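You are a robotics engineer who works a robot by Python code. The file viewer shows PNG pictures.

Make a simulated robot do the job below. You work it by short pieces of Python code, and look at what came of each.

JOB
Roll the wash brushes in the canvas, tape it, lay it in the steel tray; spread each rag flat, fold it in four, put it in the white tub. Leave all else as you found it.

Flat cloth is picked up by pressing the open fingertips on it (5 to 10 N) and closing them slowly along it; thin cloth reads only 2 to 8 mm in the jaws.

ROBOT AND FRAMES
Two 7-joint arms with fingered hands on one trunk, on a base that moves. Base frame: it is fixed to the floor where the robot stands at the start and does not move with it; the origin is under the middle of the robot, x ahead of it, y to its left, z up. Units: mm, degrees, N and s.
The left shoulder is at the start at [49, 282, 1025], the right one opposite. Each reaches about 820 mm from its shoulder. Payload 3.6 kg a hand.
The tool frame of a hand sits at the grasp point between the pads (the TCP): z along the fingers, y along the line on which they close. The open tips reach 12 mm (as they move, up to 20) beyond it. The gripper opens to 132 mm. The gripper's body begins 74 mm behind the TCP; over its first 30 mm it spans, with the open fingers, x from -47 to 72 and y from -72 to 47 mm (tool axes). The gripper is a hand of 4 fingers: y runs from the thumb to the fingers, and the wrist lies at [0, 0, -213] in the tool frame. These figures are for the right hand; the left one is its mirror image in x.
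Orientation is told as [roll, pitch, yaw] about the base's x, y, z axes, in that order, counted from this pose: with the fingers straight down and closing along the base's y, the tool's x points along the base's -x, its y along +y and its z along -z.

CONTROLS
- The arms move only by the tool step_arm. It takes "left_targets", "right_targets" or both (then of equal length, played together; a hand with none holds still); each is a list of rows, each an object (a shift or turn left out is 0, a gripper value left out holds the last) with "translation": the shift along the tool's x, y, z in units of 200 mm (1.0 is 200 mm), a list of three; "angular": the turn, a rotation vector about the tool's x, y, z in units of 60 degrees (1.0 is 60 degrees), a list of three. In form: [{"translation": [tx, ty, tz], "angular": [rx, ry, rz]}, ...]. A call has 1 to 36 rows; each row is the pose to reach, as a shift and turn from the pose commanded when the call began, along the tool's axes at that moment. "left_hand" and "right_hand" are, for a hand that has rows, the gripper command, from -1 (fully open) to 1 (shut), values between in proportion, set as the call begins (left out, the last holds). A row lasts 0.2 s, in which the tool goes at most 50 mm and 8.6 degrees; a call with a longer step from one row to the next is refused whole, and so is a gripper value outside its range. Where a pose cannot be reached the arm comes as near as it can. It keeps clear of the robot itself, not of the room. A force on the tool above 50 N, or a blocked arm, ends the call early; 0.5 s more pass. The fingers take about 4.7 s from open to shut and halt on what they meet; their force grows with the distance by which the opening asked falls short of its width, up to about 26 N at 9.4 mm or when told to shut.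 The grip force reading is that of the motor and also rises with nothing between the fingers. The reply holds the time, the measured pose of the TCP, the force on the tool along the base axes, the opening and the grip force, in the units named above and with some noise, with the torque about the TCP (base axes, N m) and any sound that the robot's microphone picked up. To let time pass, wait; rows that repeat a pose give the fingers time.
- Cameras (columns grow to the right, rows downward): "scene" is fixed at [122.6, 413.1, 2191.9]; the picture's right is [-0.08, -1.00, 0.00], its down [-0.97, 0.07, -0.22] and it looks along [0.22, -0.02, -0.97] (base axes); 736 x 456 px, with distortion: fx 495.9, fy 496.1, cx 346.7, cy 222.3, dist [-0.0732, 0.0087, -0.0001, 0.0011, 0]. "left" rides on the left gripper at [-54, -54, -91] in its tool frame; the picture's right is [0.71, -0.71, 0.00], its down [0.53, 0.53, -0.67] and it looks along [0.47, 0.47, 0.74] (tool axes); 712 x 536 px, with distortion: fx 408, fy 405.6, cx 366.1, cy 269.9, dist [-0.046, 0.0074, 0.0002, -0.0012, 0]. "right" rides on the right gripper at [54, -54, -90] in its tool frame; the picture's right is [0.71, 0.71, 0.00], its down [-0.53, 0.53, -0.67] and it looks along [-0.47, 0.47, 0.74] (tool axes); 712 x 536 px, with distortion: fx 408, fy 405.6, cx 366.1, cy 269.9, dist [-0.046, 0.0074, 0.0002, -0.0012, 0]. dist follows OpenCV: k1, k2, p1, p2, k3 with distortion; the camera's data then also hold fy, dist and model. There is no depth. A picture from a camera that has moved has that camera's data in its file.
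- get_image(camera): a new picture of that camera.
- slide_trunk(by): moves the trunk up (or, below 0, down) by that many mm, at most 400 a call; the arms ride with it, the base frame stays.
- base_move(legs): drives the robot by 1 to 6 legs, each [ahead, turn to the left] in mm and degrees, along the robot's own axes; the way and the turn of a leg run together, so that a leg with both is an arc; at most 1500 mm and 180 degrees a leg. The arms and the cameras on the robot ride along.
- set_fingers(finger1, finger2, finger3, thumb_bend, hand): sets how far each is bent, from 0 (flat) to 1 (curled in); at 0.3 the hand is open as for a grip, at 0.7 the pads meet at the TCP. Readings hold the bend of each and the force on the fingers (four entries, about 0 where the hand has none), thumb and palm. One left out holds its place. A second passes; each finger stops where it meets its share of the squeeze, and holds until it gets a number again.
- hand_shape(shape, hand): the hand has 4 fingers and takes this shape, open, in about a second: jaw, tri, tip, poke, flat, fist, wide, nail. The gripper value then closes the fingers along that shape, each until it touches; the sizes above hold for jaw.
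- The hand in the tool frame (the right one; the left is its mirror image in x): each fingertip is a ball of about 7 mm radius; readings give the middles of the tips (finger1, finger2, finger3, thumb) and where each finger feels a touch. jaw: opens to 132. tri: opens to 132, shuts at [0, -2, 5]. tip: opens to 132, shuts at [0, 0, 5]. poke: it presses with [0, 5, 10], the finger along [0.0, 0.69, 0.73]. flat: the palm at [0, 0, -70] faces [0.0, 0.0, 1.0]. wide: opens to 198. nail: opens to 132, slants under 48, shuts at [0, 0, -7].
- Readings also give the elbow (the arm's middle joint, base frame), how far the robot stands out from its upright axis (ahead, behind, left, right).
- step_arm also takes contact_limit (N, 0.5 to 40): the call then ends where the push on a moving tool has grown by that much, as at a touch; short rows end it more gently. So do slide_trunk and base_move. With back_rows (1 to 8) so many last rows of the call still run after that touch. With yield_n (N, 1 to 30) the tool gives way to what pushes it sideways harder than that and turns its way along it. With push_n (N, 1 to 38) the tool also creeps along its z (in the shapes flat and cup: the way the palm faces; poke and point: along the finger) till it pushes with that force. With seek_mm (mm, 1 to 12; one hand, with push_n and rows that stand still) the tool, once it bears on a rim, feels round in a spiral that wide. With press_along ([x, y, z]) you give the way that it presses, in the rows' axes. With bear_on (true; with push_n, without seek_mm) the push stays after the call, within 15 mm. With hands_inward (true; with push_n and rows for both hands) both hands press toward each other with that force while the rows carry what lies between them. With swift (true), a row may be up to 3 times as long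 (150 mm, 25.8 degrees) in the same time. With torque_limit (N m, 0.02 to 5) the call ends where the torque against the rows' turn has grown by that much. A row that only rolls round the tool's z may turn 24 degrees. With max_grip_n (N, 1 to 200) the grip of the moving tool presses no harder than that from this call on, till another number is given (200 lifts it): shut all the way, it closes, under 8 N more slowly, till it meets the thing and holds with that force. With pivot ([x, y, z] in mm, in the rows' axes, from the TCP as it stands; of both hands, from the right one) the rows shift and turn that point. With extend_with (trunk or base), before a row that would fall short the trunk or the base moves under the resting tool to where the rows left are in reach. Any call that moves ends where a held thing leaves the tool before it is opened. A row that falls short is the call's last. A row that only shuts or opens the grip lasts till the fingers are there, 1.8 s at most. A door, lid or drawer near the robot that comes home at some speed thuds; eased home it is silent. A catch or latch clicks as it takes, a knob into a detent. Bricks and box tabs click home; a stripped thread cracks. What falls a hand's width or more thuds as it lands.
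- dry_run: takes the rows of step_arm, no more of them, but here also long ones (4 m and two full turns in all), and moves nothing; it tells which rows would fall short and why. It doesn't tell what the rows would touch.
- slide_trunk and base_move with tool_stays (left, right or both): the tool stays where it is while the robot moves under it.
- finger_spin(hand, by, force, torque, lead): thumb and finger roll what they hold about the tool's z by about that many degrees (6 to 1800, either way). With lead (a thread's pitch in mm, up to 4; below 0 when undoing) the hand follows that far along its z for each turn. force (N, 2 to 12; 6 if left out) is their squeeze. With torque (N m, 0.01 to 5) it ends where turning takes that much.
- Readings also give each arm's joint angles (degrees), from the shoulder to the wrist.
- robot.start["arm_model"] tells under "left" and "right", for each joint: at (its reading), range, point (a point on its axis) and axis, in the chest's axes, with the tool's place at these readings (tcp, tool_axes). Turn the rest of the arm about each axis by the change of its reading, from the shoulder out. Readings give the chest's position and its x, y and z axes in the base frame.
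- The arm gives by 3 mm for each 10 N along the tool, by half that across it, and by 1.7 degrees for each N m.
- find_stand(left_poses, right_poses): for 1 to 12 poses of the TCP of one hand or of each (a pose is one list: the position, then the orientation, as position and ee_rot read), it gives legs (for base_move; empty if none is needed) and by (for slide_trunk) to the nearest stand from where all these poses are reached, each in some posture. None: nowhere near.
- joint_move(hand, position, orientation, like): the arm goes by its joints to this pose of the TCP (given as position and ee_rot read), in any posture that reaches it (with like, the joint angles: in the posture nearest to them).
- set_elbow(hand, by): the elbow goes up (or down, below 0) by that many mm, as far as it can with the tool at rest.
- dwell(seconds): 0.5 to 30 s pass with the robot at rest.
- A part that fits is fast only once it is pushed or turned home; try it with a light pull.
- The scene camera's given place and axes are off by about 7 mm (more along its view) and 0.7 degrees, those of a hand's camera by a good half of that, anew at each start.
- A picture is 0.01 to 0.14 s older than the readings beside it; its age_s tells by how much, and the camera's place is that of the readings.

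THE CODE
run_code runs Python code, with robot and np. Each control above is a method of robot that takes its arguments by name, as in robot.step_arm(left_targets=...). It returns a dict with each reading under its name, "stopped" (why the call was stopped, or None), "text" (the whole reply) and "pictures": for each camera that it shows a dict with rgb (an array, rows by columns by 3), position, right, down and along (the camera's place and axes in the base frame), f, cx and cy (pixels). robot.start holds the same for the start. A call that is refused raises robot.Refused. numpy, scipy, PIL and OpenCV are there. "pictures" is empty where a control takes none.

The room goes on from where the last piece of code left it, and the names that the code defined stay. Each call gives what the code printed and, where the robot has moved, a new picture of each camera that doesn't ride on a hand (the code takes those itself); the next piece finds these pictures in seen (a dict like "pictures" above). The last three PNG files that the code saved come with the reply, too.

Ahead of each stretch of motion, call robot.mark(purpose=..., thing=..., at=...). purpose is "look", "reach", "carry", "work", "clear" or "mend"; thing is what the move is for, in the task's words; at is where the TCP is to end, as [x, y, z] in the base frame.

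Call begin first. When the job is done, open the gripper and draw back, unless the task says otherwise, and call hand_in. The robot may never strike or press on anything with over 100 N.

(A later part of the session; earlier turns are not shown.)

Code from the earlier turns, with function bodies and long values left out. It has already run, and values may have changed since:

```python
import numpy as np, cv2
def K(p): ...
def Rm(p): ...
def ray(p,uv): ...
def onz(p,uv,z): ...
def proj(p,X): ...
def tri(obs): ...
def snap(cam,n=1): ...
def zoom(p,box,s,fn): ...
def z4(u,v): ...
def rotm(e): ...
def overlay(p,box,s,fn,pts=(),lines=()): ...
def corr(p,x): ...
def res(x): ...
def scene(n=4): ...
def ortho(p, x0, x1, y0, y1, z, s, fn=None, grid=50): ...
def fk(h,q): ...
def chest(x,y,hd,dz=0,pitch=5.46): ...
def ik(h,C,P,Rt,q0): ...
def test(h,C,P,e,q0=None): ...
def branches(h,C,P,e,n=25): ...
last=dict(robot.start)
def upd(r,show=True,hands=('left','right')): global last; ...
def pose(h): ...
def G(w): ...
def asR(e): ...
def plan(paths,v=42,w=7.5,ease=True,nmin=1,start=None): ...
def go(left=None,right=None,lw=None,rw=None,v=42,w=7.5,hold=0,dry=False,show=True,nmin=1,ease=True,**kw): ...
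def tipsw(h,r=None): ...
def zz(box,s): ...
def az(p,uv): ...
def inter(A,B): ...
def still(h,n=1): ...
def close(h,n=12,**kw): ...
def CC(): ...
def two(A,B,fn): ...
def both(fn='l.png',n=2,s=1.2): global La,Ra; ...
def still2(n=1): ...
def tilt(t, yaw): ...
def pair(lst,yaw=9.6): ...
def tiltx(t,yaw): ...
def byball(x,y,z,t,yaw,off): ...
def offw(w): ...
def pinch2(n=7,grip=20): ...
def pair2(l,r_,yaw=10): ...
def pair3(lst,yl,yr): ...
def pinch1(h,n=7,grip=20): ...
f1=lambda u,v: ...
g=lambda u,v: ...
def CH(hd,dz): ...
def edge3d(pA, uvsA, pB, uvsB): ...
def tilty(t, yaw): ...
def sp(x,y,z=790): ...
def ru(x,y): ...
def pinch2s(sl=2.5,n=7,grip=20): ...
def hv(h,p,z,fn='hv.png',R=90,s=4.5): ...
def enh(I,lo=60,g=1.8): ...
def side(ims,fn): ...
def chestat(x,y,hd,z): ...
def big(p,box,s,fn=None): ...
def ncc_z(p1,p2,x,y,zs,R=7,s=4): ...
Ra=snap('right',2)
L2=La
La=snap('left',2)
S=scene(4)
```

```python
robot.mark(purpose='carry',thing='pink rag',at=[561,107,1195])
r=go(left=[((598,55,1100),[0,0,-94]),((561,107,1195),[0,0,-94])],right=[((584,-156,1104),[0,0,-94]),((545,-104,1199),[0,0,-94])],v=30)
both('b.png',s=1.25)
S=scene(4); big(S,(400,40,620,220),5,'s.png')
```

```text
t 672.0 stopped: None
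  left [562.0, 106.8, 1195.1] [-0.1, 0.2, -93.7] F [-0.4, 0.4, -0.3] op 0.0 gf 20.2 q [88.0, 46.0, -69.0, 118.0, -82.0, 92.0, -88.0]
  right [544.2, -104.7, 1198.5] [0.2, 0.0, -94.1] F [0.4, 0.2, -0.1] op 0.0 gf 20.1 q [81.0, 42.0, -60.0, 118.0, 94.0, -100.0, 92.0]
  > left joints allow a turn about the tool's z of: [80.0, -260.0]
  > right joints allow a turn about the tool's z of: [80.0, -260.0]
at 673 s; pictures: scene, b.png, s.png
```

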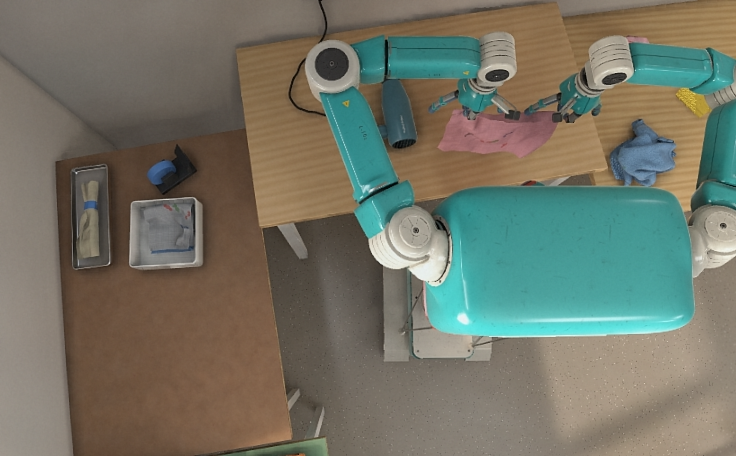

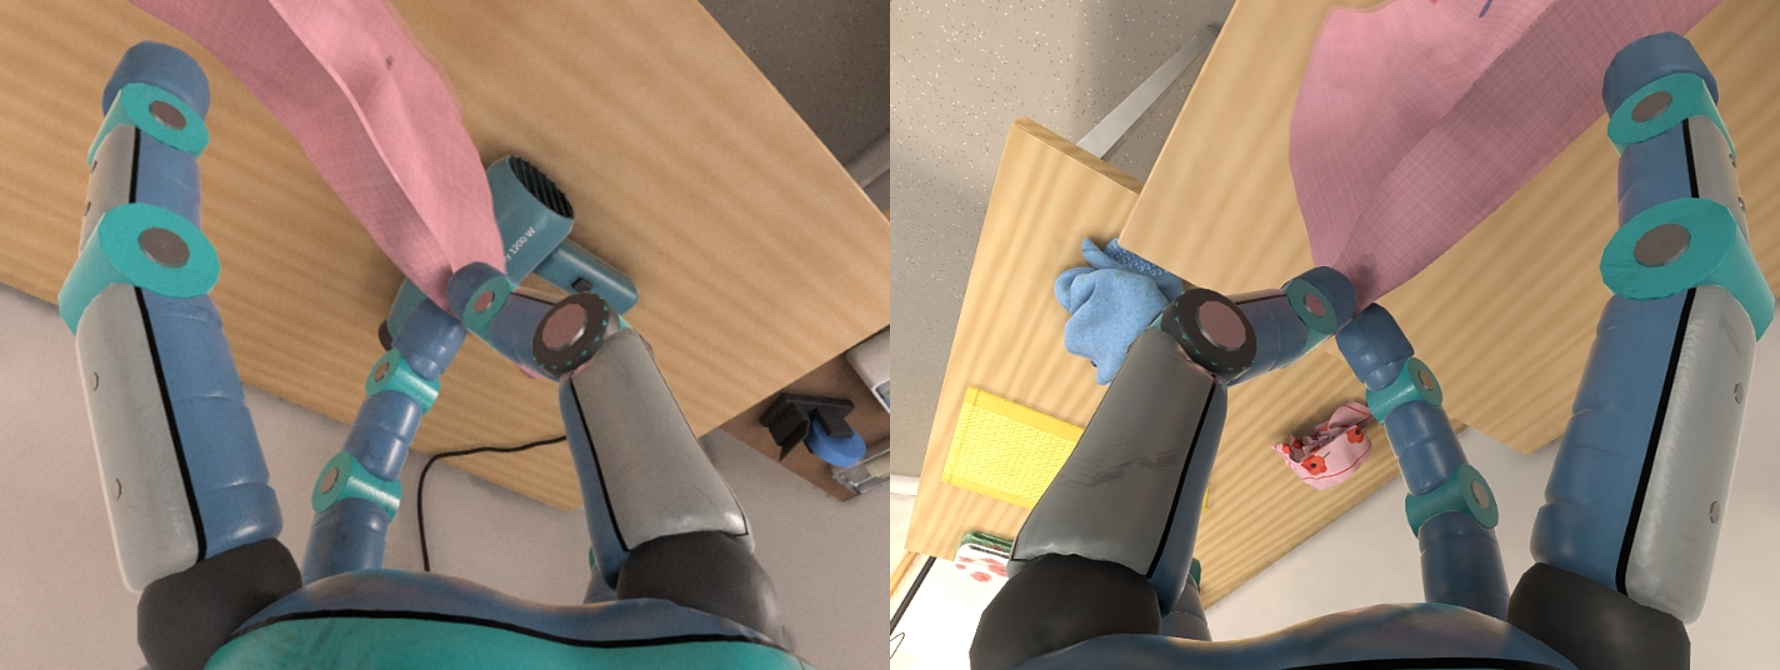

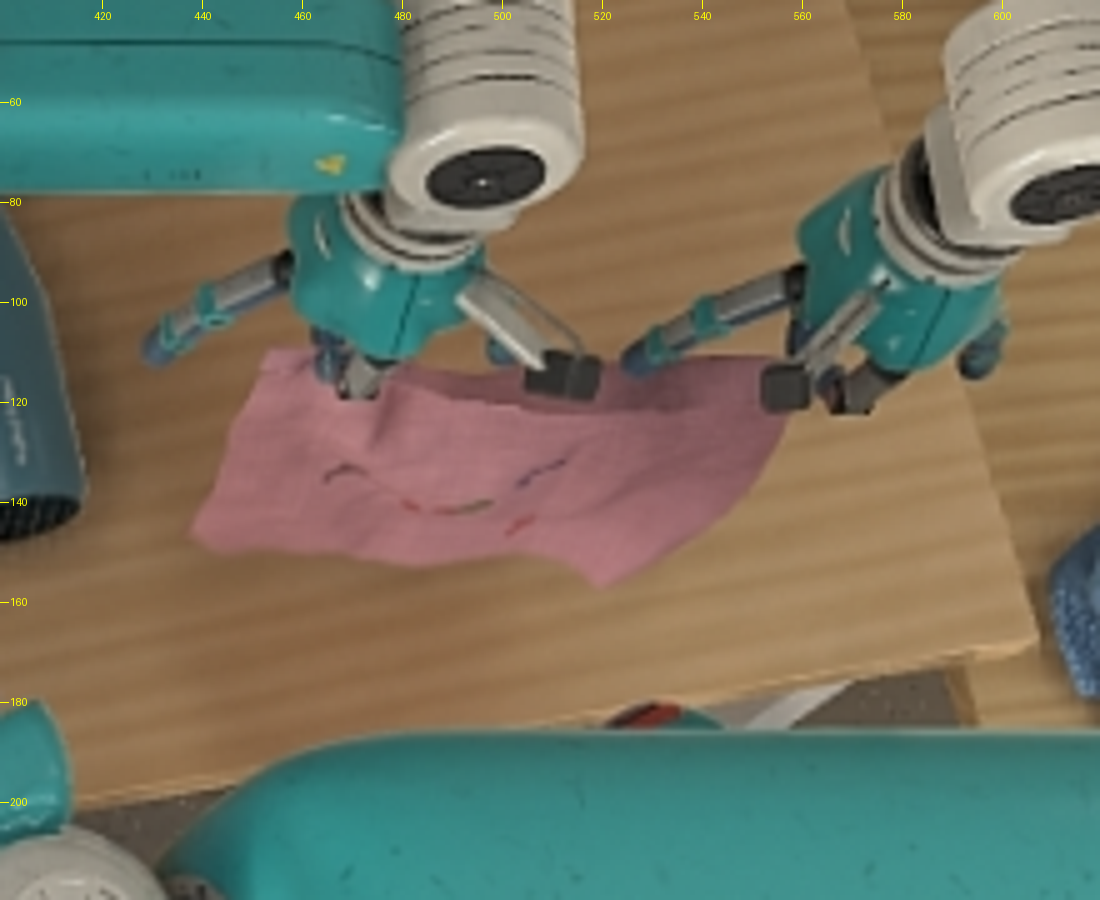

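```python
robot.mark(purpose='carry',thing='pink rag',at=[90,760,1195])
r=upd(robot.base_move(legs=[[-55,0],[0,94]]))
print(last['robot x, y, heading'],last['chest position'])
```

```text
t 678.9 stopped: None
  left [108.2, 388.6, 1194.2] [-0.2, 0.2, 0.6] F [-0.9, -1.1, 0.1] op 0.0 gf 19.9 q [87.0, 46.0, -69.0, 119.0, -82.0, 92.0, -88.0]
  right [320.2, 388.1, 1198.5] [0.1, 0.0, 0.2] F [-0.8, 0.8, -0.2] op 0.0 gf 20.1 q [81.0, 41.0, -60.0, 118.0, 94.0, -100.0, 92.0]
[215.5, 33.4, 89.9] [218.6, 37.8, 1343.0]
at 679 s; pictures: scene
```

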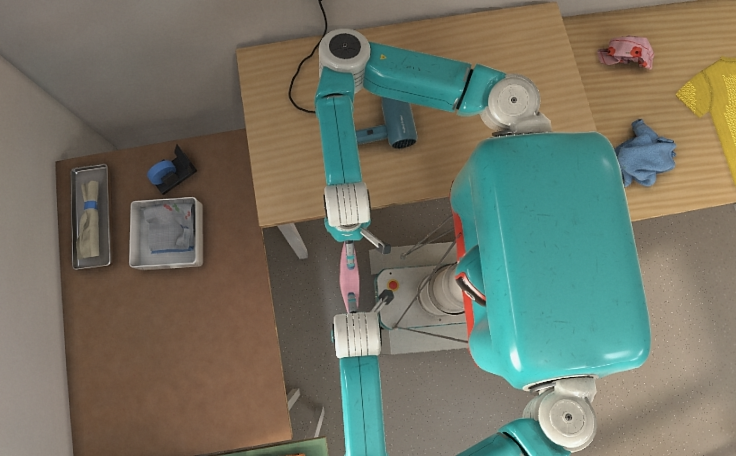

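```python
r=upd(robot.base_move(legs=[[178,13],[178,-13]]))
print(last['robot x, y, heading'],last['chest position'])
```

```text
t 684.6 stopped: None
  left [53.7, 745.0, 1194.9] [0.0, 0.2, 1.4] F [-0.7, -1.2, 0.5] op 0.0 gf 20.4 q [87.0, 46.0, -69.0, 119.0, -82.0, 92.0, -88.0]
  right [264.8, 747.3, 1199.6] [0.2, 0.0, 1.0] F [-0.5, 0.5, 0.1] op 0.0 gf 20.1 q [81.0, 41.0, -60.0, 118.0, 94.0, -100.0, 92.0]
[166.7, 392.8, 90.4] [168.4, 395.0, 1343.0]
at 685 s; pictures: scene
```

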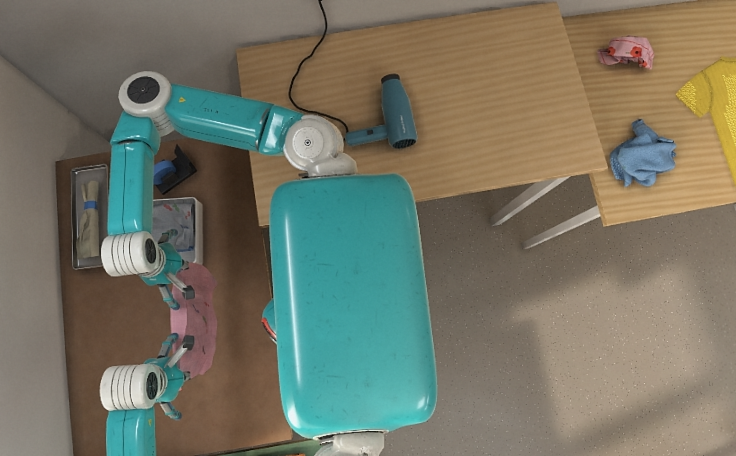

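```python
robot.mark(purpose='work',thing='pink rag',at=[-40,930,1070])
r=upd(robot.slide_trunk(by=-115),show=False); print(last['chest position'],last['robot x, y, heading'],r['stopped'])
PL,_=pose('left');PR,_=pose('right'); print(PL,PR,np.linalg.norm(PL-PR))
r=go(left=[((-40,925,1072),tiltx(-6,0))],right=[((173,931,1076),tiltx(-6,0))],v=26)
both('b.png',s=1.25)
S=scene(4); big(S,(80,260,260,440),5,'s.png')
```

```text
[168.6, 397.9, 1228.4] [166.7, 392.7, 90.5] None
[  53.4  746.4 1080. ] [ 265.1  748.5 1084.2] 211.75207200875275
t 689.1 stopped: None
  left [-39.5, 925.1, 1070.9] [5.9, -0.1, 0.0] F [-0.1, -1.0, -0.4] op 0.0 gf 20.1 q [80.0, 48.0, -63.0, 87.0, -95.0, 93.0, -126.0]
  right [172.5, 931.2, 1075.7] [6.1, 0.2, 0.1] F [0.1, 0.5, -0.1] op 0.0 gf 20.2 q [91.0, 18.0, -67.0, 64.0, 82.0, -93.0, 63.0]
  > left joints allow a turn about the tool's z of: [40.0, -300.0]
  > right joints allow a turn about the tool's z of: [110.0, -230.0]
at 690 s; pictures: scene, b.png, s.png
```

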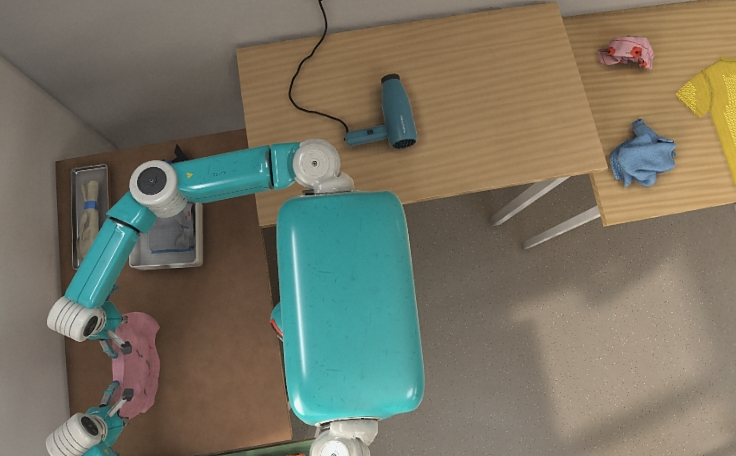

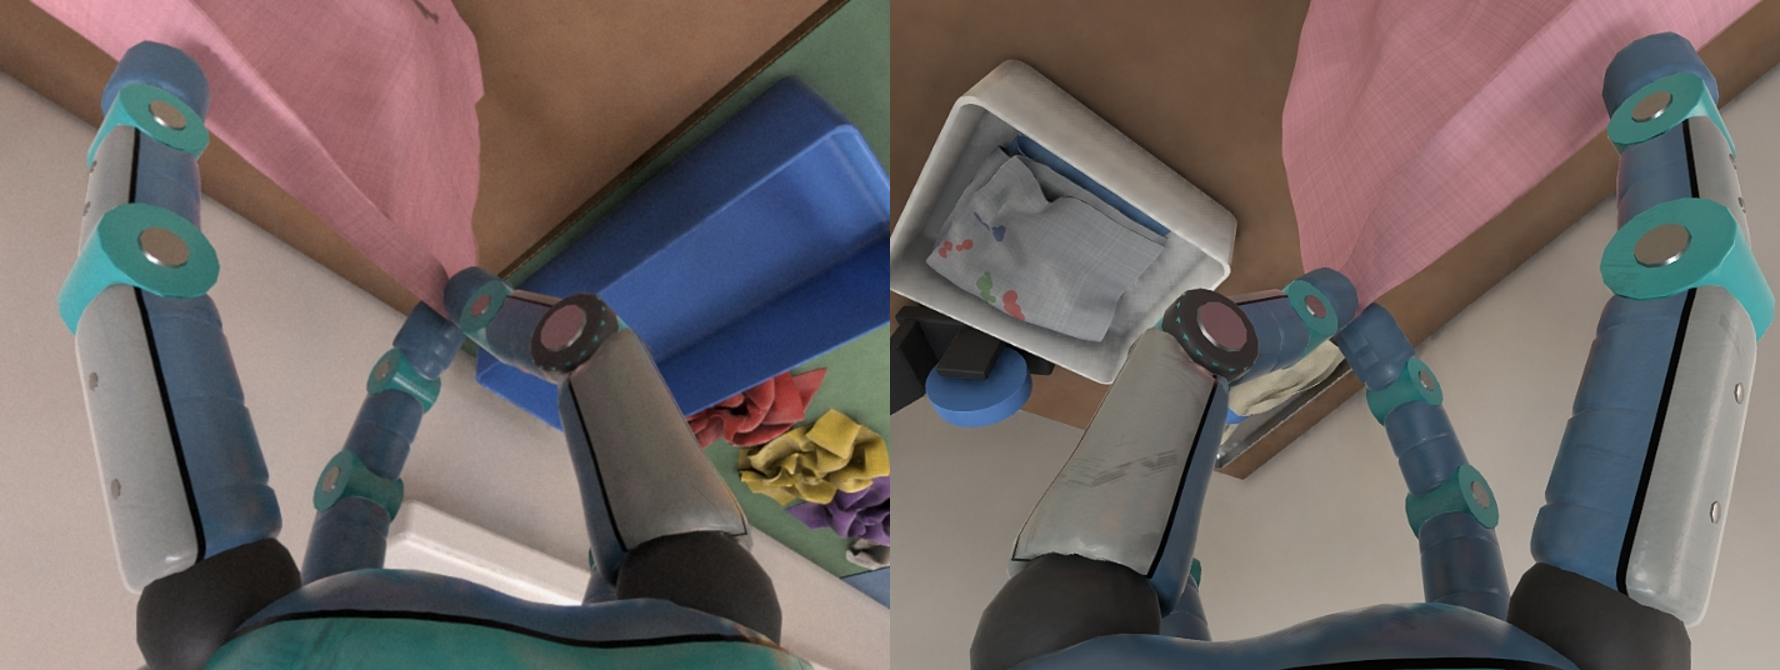

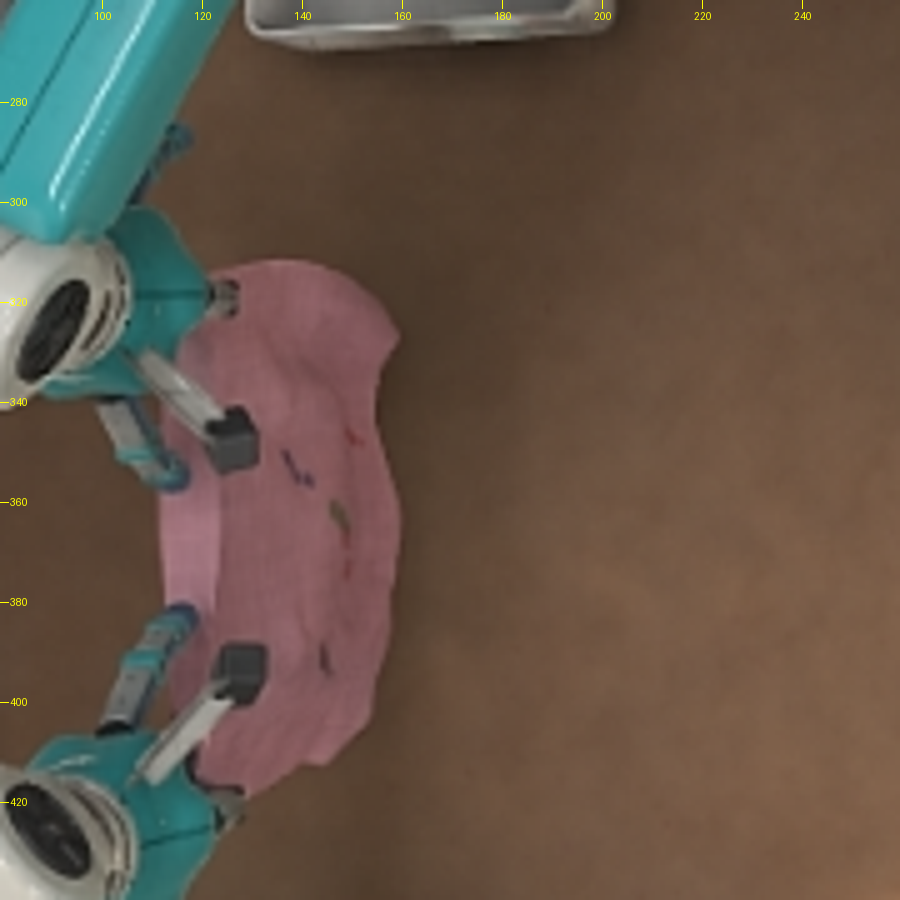

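```python
for z in (800,820,840):
    print(z,[np.round(onz(S,uv,z)[:2]).tolist() for uv in((159.5,327),(154,337),(159.5,363),(153,403),(144,412))])
print('left corner',tri([(S,(144,412)),(La,(483/1.25,98/1.25))]), tri([(S,(153,403)),(La,(483/1.25,98/1.25))]))
path=[(975,1048,-12),(910,1022,-10),(850,975,-8),(790,915,-8),(735,860,-8),(692,822,-8),(660,803,-8)]
r=go(left=[((-40,y,z),tiltx(t,0)) for y,z,t in path],right=[((173,y+6,z+4),tiltx(t,0)) for y,z,t in path],v=26,dry=True)
```

```text
800 [[160.0, 919.0], [134.0, 935.0], [63.0, 920.0], [-42.0, 941.0], [-64.0, 966.0]]
820 [[159.0, 912.0], [134.0, 927.0], [63.0, 913.0], [-40.0, 933.0], [-61.0, 958.0]]
840 [[159.0, 904.0], [133.0, 920.0], [64.0, 906.0], [-37.0, 925.0], [-59.0, 950.0]]
left corner (array([-57.7, 943.9, 858.6]), [1.8, 1.8]) (array([-43.2, 925.5, 878.4]), [16.8, 16.8])
rows 19 every row is in reach
left fingertips at the last pose, as now bent (base frame): [[34.0, 661.0, 800.0], [-41.0, 668.0, 799.0], [-117.0, 661.0, 800.0], [-41.0, 657.0, 797.0]]
right fingertips at the last pose, as now bent (base frame): [[98.0, 666.0, 803.0], [173.0, 674.0, 804.0], [248.0, 666.0, 804.0], [173.0, 662.0, 802.0]]
at 693 s; pictures: scene
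```

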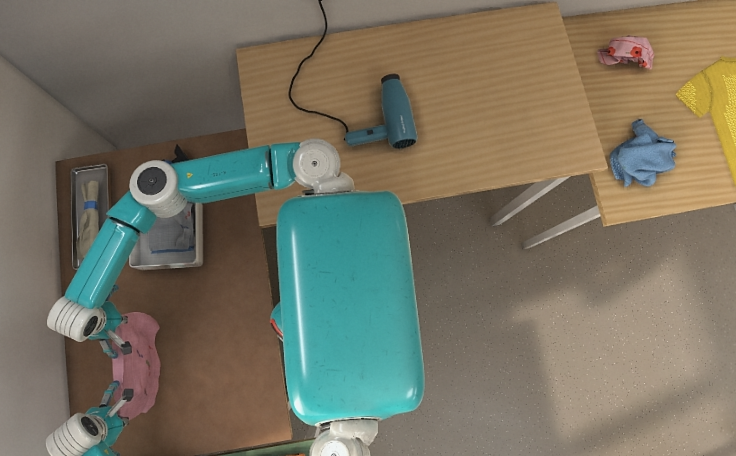

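```python
robot.mark(purpose='work',thing='pink rag',at=[-40,662,803])
path=[(940,1032,-8),(895,1006,-8),(842,966,-8),(788,914,-8),(735,860,-8),(692,824,-8),(662,806,-8)]
r=go(left=[((-40,y,z),tiltx(t,0)) for y,z,t in path],right=[((173,y+6,z+4),tiltx(t,0)) for y,z,t in path],v=26)
both('b.png',s=1.25)
S=scene(4); I=ortho(S,-140,300,610,980,783,2.5,'s.png')
```

```text
t 697.3 stopped: None
  left [-40.8, 662.0, 806.5] [7.8, 0.1, 0.2] F [0.1, -0.5, 0.4] op 0.0 gf 20.0 q [43.0, 52.0, -85.0, 130.0, -142.0, 80.0, -88.0]
  right [173.7, 667.7, 810.7] [7.7, 0.0, -0.1] F [0.0, 0.4, 0.0] op 0.0 gf 19.7 q [60.0, 15.0, -92.0, 107.0, 48.0, -84.0, 110.0]
  > left joints allow a turn about the tool's z of: [140.0, -300.0]
  > right joints allow a turn about the tool's z of: [120.0, -200.0]
at 698 s; pictures: scene, b.png, s.png
```

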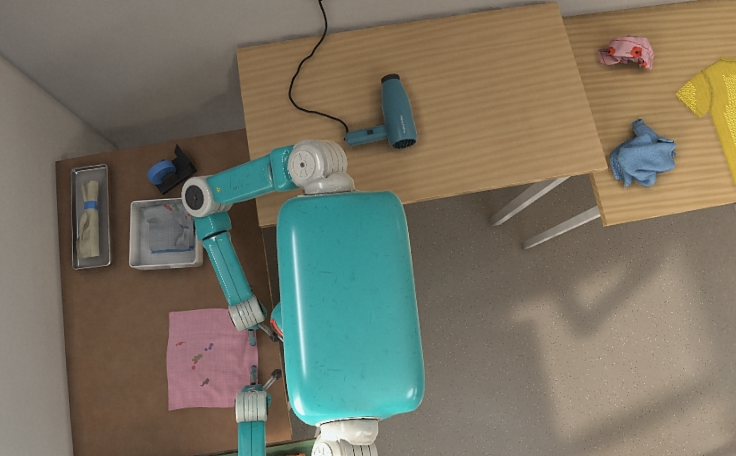

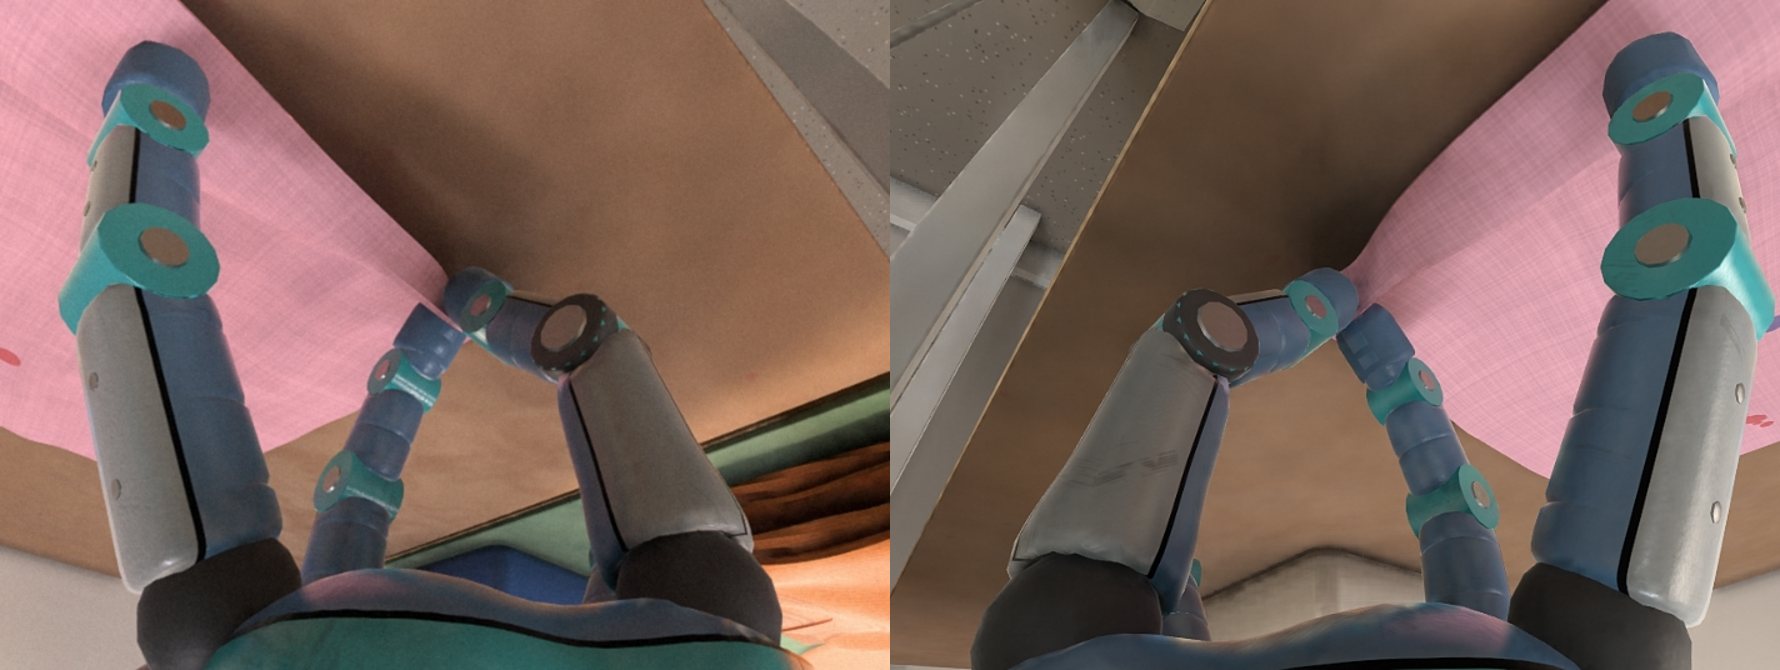

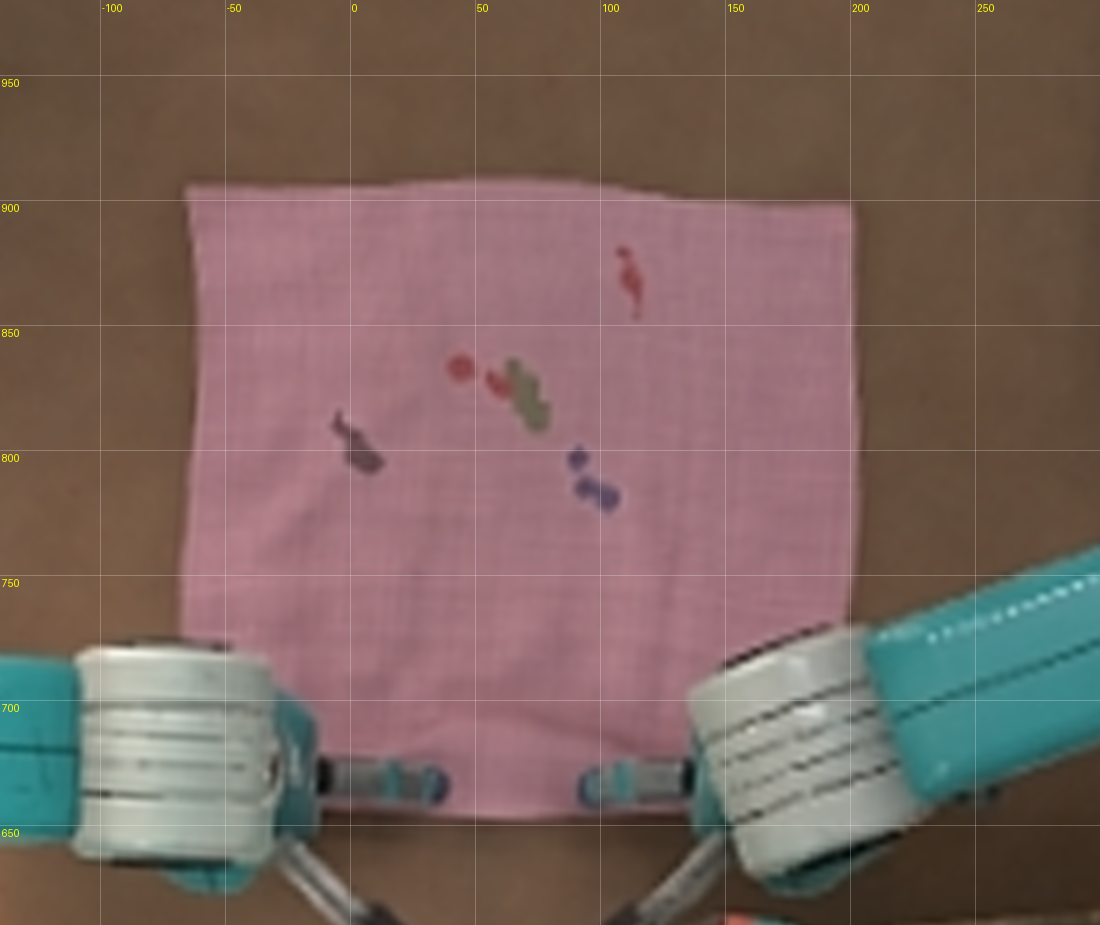

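```python
robot.mark(purpose='clear',thing='pink rag',at=[-55,660,860])
r=go(left=[((-43,650,803),tiltx(-8,0))],right=[((176,656,807),tiltx(-8,0))],lw=30,rw=30,nmin=6,ease=False,show=False)
r=go(left=[((-50,642,822),tiltx(-6,0)),((-62,668,875),tiltx(-2,0))],right=[((183,648,826),tiltx(-6,0)),((195,674,879),tiltx(-2,0))],v=28)
both('b.png',s=1.25,n=3)
S=scene(4); I=ortho(S,-140,300,610,980,783,2.5,'s.png')
```

```text
t 701.6 stopped: None
  left [-62.0, 667.4, 874.1] [1.9, -0.3, 0.0] F [-0.7, -0.7, 0.2] op 31.8 gf 0.0 q [50.0, 60.0, -79.0, 136.0, -124.0, 81.0, -93.0]
  right [194.9, 673.7, 877.6] [2.2, -0.1, 0.0] F [0.0, 0.4, 0.0] op 31.5 gf 0.0 q [65.0, 22.0, -84.0, 115.0, 61.0, -88.0, 107.0]
  > left joints allow a turn about the tool's z of: [130.0, -290.0]
  > right joints allow a turn about the tool's z of: [80.0, -290.0]
at 702 s; pictures: scene, b.png, s.png
```

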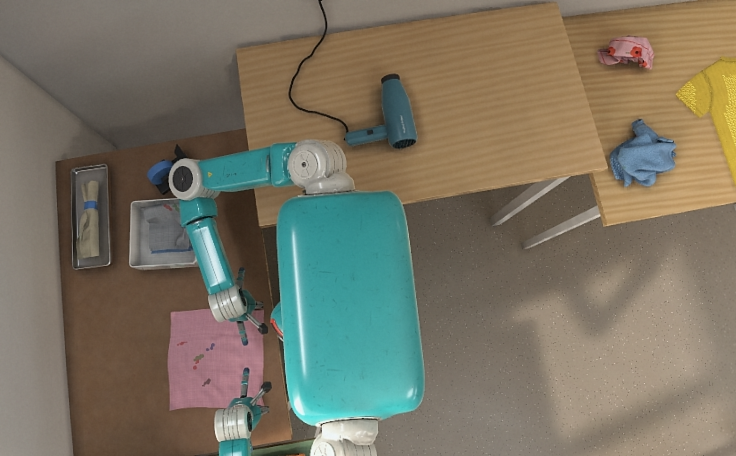

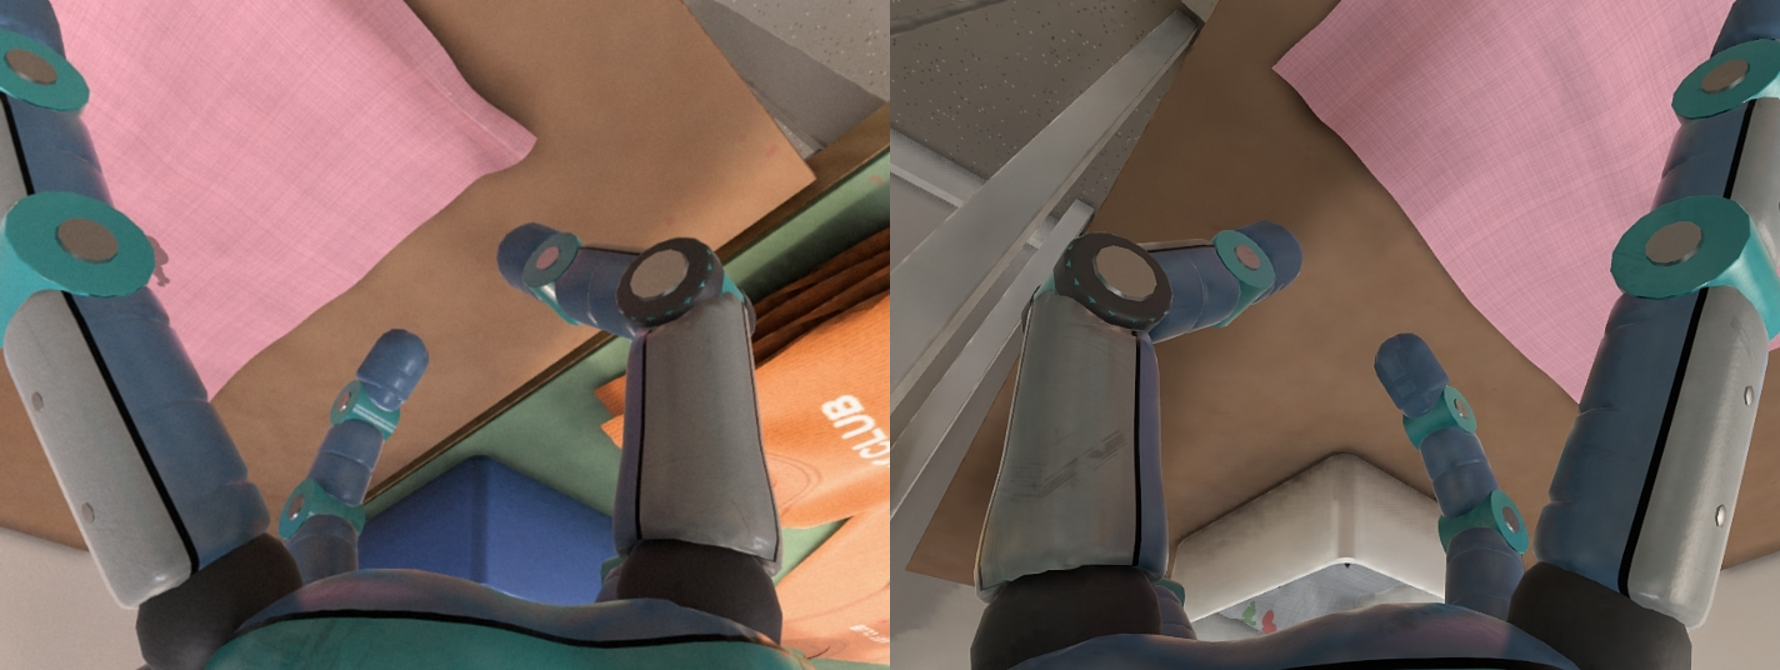

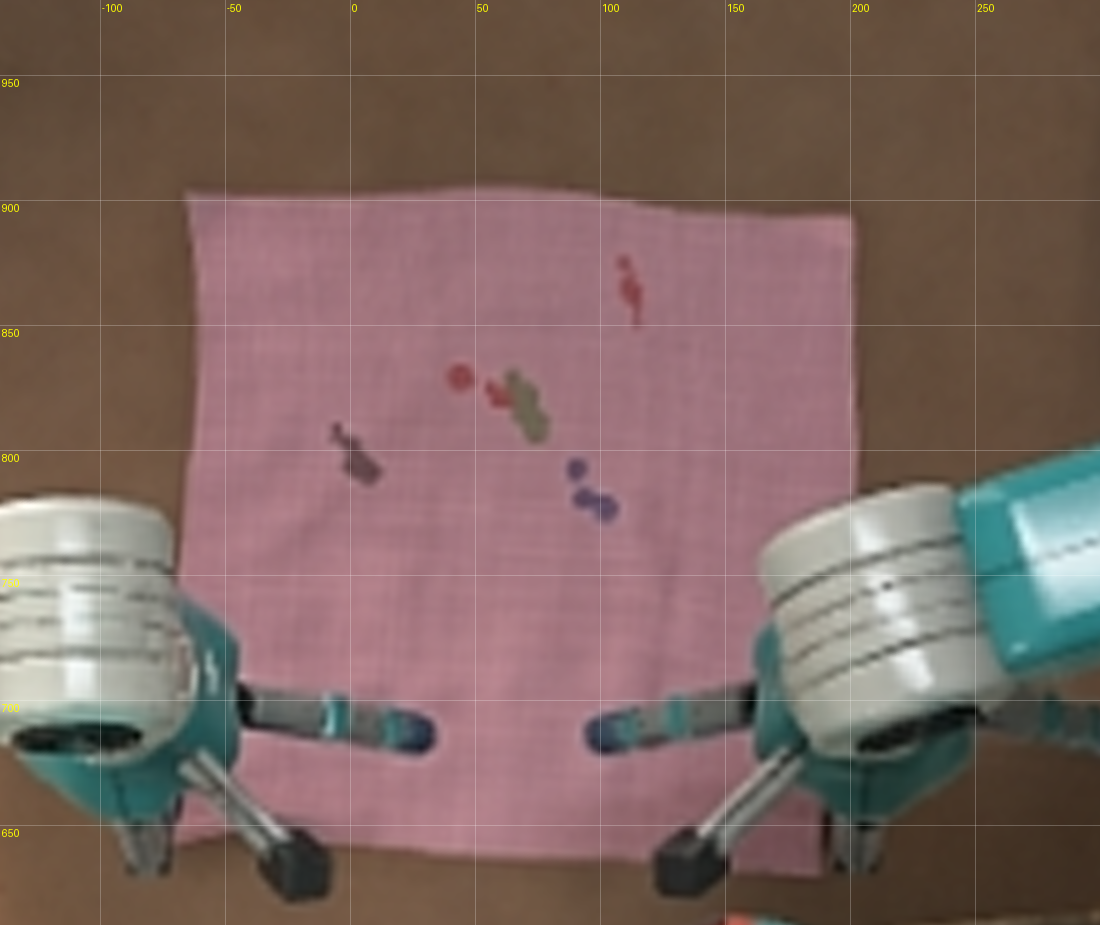

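```python
A=ortho(La,-110,50,620,920,782,3,grid=25); B=ortho(Ra,90,250,620,920,786,3,grid=25); side([A,B],'o.png')
NL=onz(La,(537/1.25,137/1.25),783); NR=onz(Ra,((1273-890)/1.25,68/1.25),787); print(NL,NR)
zs=np.arange(770,800,1.)
```

```text
[-74.3 643.  783. ] [188.9 636.7 787. ]
at 702 s; pictures: o.png
```

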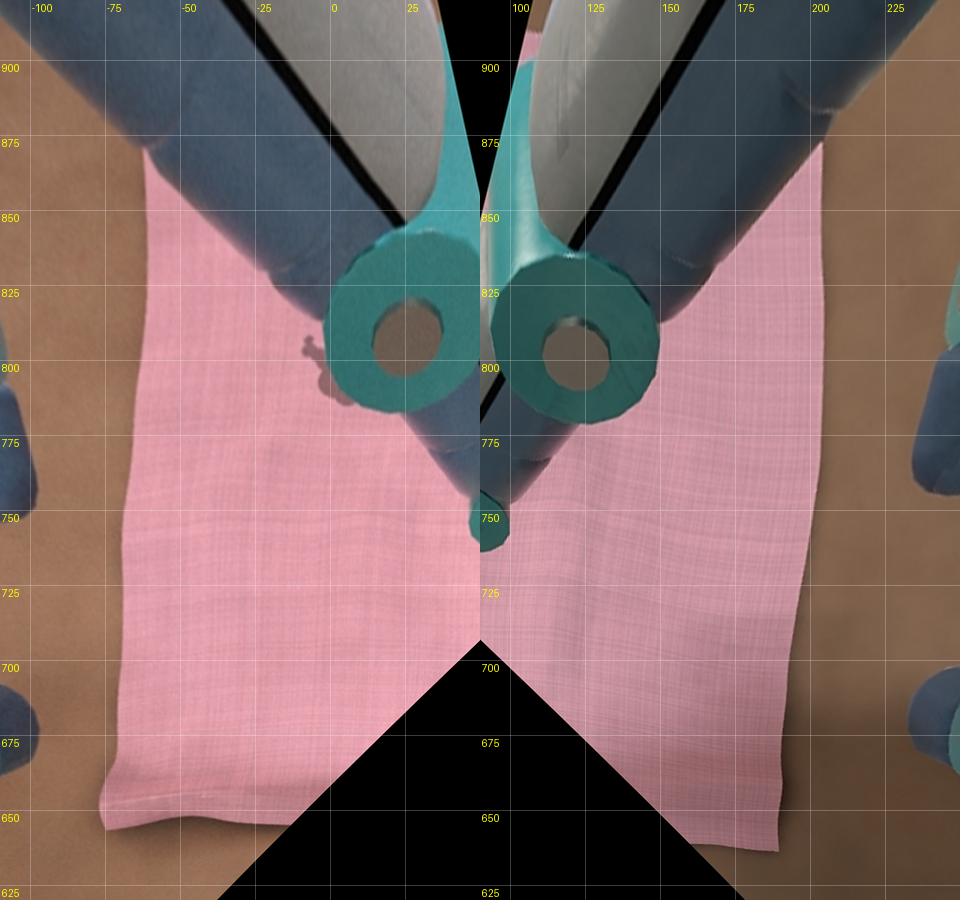

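```python
L1,R1=La,Ra
robot.mark(purpose='reach',thing='pink rag',at=[-49,773,795])
r=go(left=[((-54,745,862),[0,0,-2]),((-49,773,822),[0,0,-2])],right=[((188,742,866),[0,0,-2]),((183,768,826),[0,0,-2])],v=32)
both('b.png',s=1.25,n=3)
A=ortho(La,-110,50,700,940,782,3.6,grid=25); B=ortho(Ra,90,250,700,940,786,3.6,grid=25); side([A,B],'o2.png')
S=scene(4)
```

```text
t 703.9 stopped: None
  left [-49.3, 772.6, 822.9] [0.0, 0.1, -2.1] F [-0.5, -0.2, 0.4] op 31.8 gf 0.1 q [54.0, 50.0, -79.0, 107.0, -116.0, 74.0, -111.0]
  right [182.3, 767.9, 825.6] [-0.2, -0.1, -1.8] F [-0.1, 0.1, 0.2] op 31.5 gf 0.0 q [64.0, 18.0, -82.0, 89.0, 65.0, -79.0, 87.0]
  > left joints allow a turn about the tool's z of: [70.0, -320.0]
  > right joints allow a turn about the tool's z of: [120.0, -260.0]
at 704 s; pictures: scene, b.png, o2.png
```

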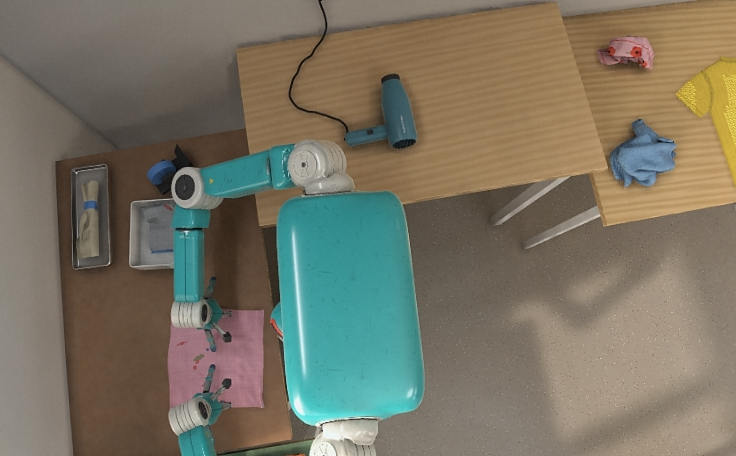

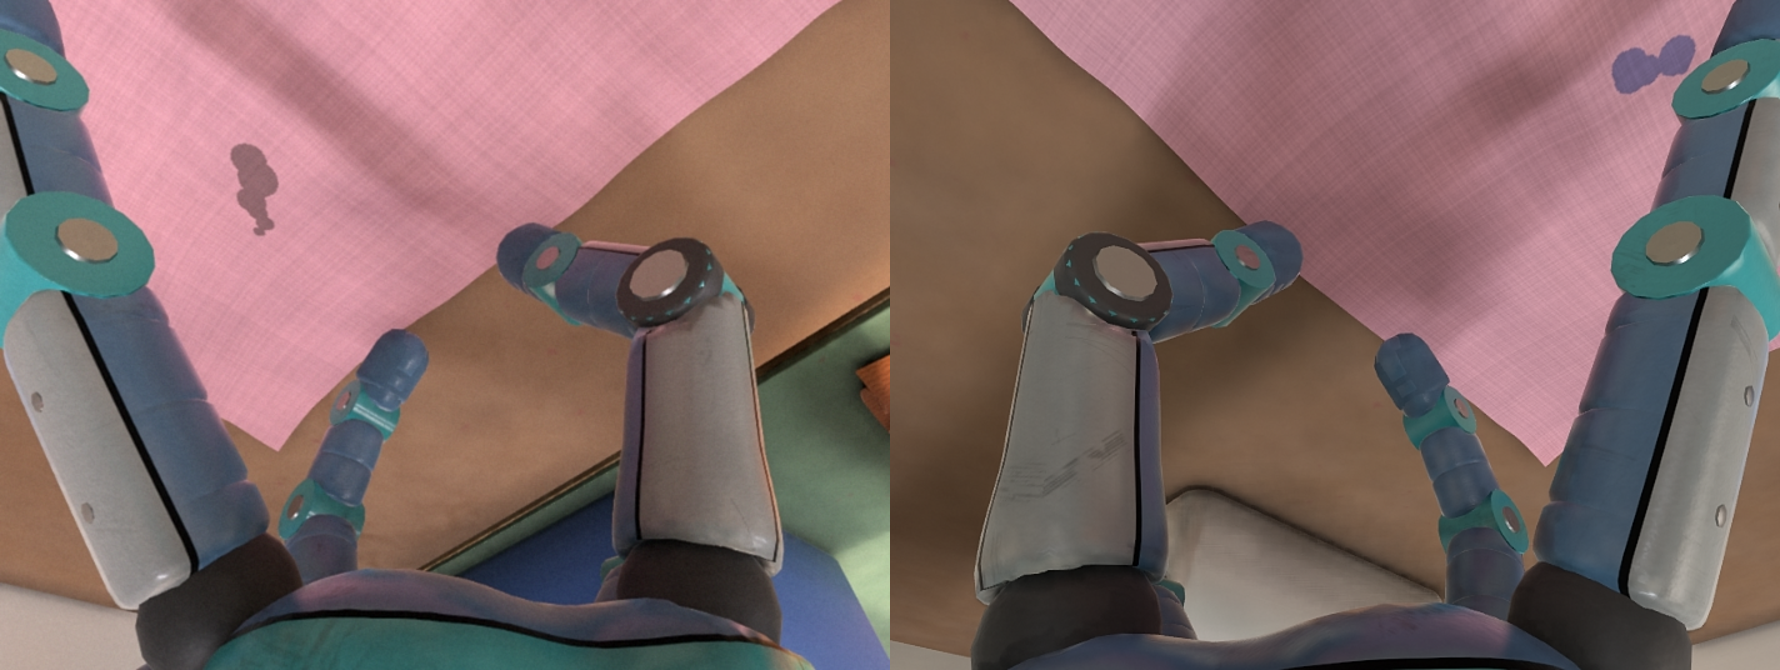

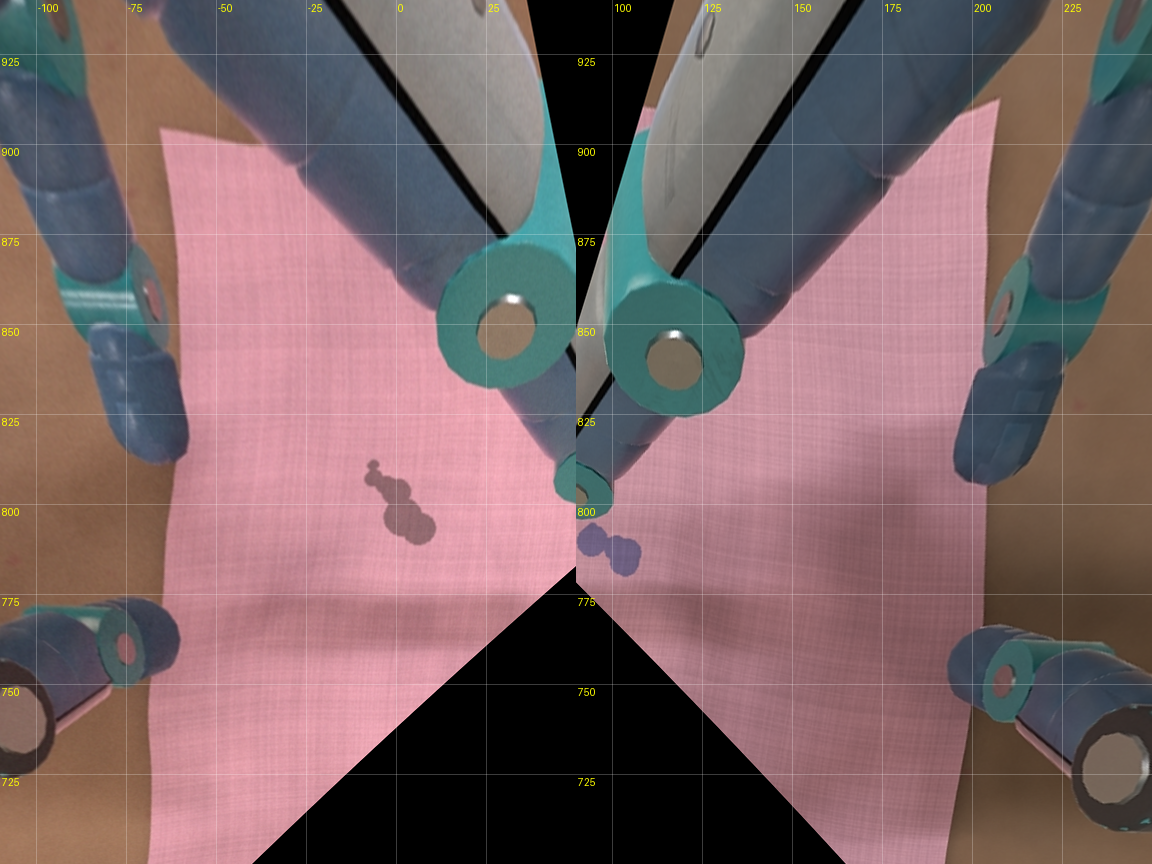

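```python
r=go(left=[((-47,776,796),[0,0,-2])],right=[((185,766,800),[0,0,-2])],v=20,show=False)
robot.mark(purpose='work',thing='pink rag',at=[-43,776,960])
pinch2s()
r=go(left=[((-44,776,845),[0,0,-2])],right=[((182,767,849),[0,0,-2])],v=18)
both('b.png',s=1.25)
```

```text
t 707.9 stopped: None
  left [-44.3, 776.2, 790.9] [0.2, -0.1, -2.0] F [-1.5, -1.0, 8.7] op 10.5 gf 19.7 q [52.0, 46.0, -80.0, 102.0, -119.0, 71.0, -113.0]
  right [182.0, 766.4, 794.5] [-0.3, 0.1, -1.7] F [-0.1, -1.0, 7.7] op 10.5 gf 19.9 q [61.0, 16.0, -84.0, 85.0, 63.0, -76.0, 86.0]
  > left joints allow a turn about the tool's z of: [70.0, -320.0]
  > right joints allow a turn about the tool's z of: [120.0, -260.0]
t 709.5 stopped: None
  left [-45.0, 776.0, 842.4] [0.1, 0.1, -2.1] F [-0.7, -0.4, 0.0] op 9.4 gf 19.8 q [56.0, 50.0, -78.0, 109.0, -114.0, 76.0, -111.0]
  right [182.1, 766.2, 846.8] [0.3, 0.0, -2.2] F [-0.3, 0.3, 0.1] op 10.1 gf 19.8 q [65.0, 19.0, -80.0, 92.0, 65.0, -82.0, 89.0]
  > left joints allow a turn about the tool's z of: [70.0, -320.0]
  > right joints allow a turn about the tool's z of: [120.0, -260.0]
at 710 s; pictures: scene, b.png
```

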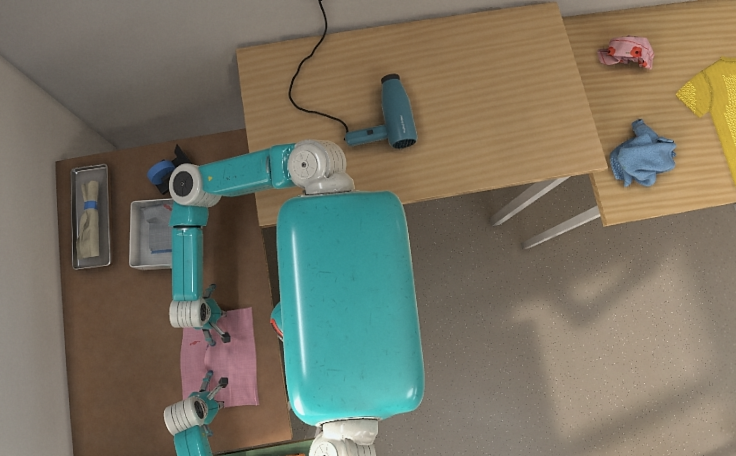

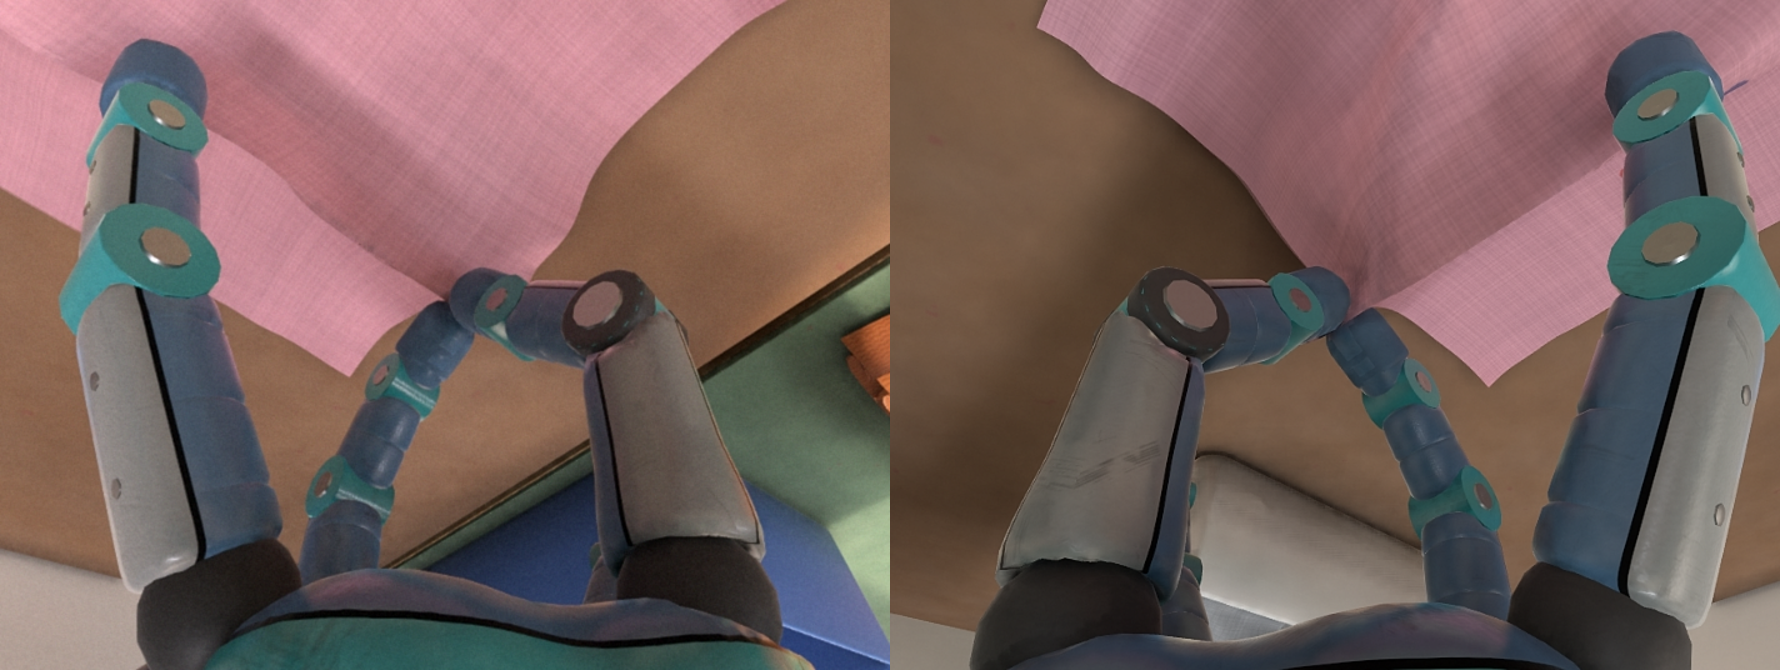

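```python
r=go(left=[((-44,779,915),[0,0,-1]),((-44,805,955),[0,0,0]),((-44,840,955),[0,0,0])],right=[((182,774,919),[0,0,-1]),((182,806,959),[0,0,0]),((182,846,959),[0,0,0])],v=22)
both('b.png',s=1.25)
S=scene(4); I=ortho(S,-120,300,700,1000,860,3,'s.png')
```

```text
t 712.2 stopped: None
  left [-43.1, 841.2, 954.0] [-0.3, 0.3, 0.0] F [-0.8, -0.6, 0.2] op 9.4 gf 19.7 q [68.0, 51.0, -70.0, 102.0, -99.0, 85.0, -116.0]
  right [182.5, 846.7, 958.5] [-0.3, -0.3, -0.1] F [-0.1, 0.2, -0.1] op 10.1 gf 20.0 q [77.0, 21.0, -71.0, 82.0, 78.0, -90.0, 75.0]
  > left joints allow a turn about the tool's z of: [50.0, -300.0]
  > right joints allow a turn about the tool's z of: [100.0, -240.0]
at 713 s; pictures: scene, b.png, s.png
```

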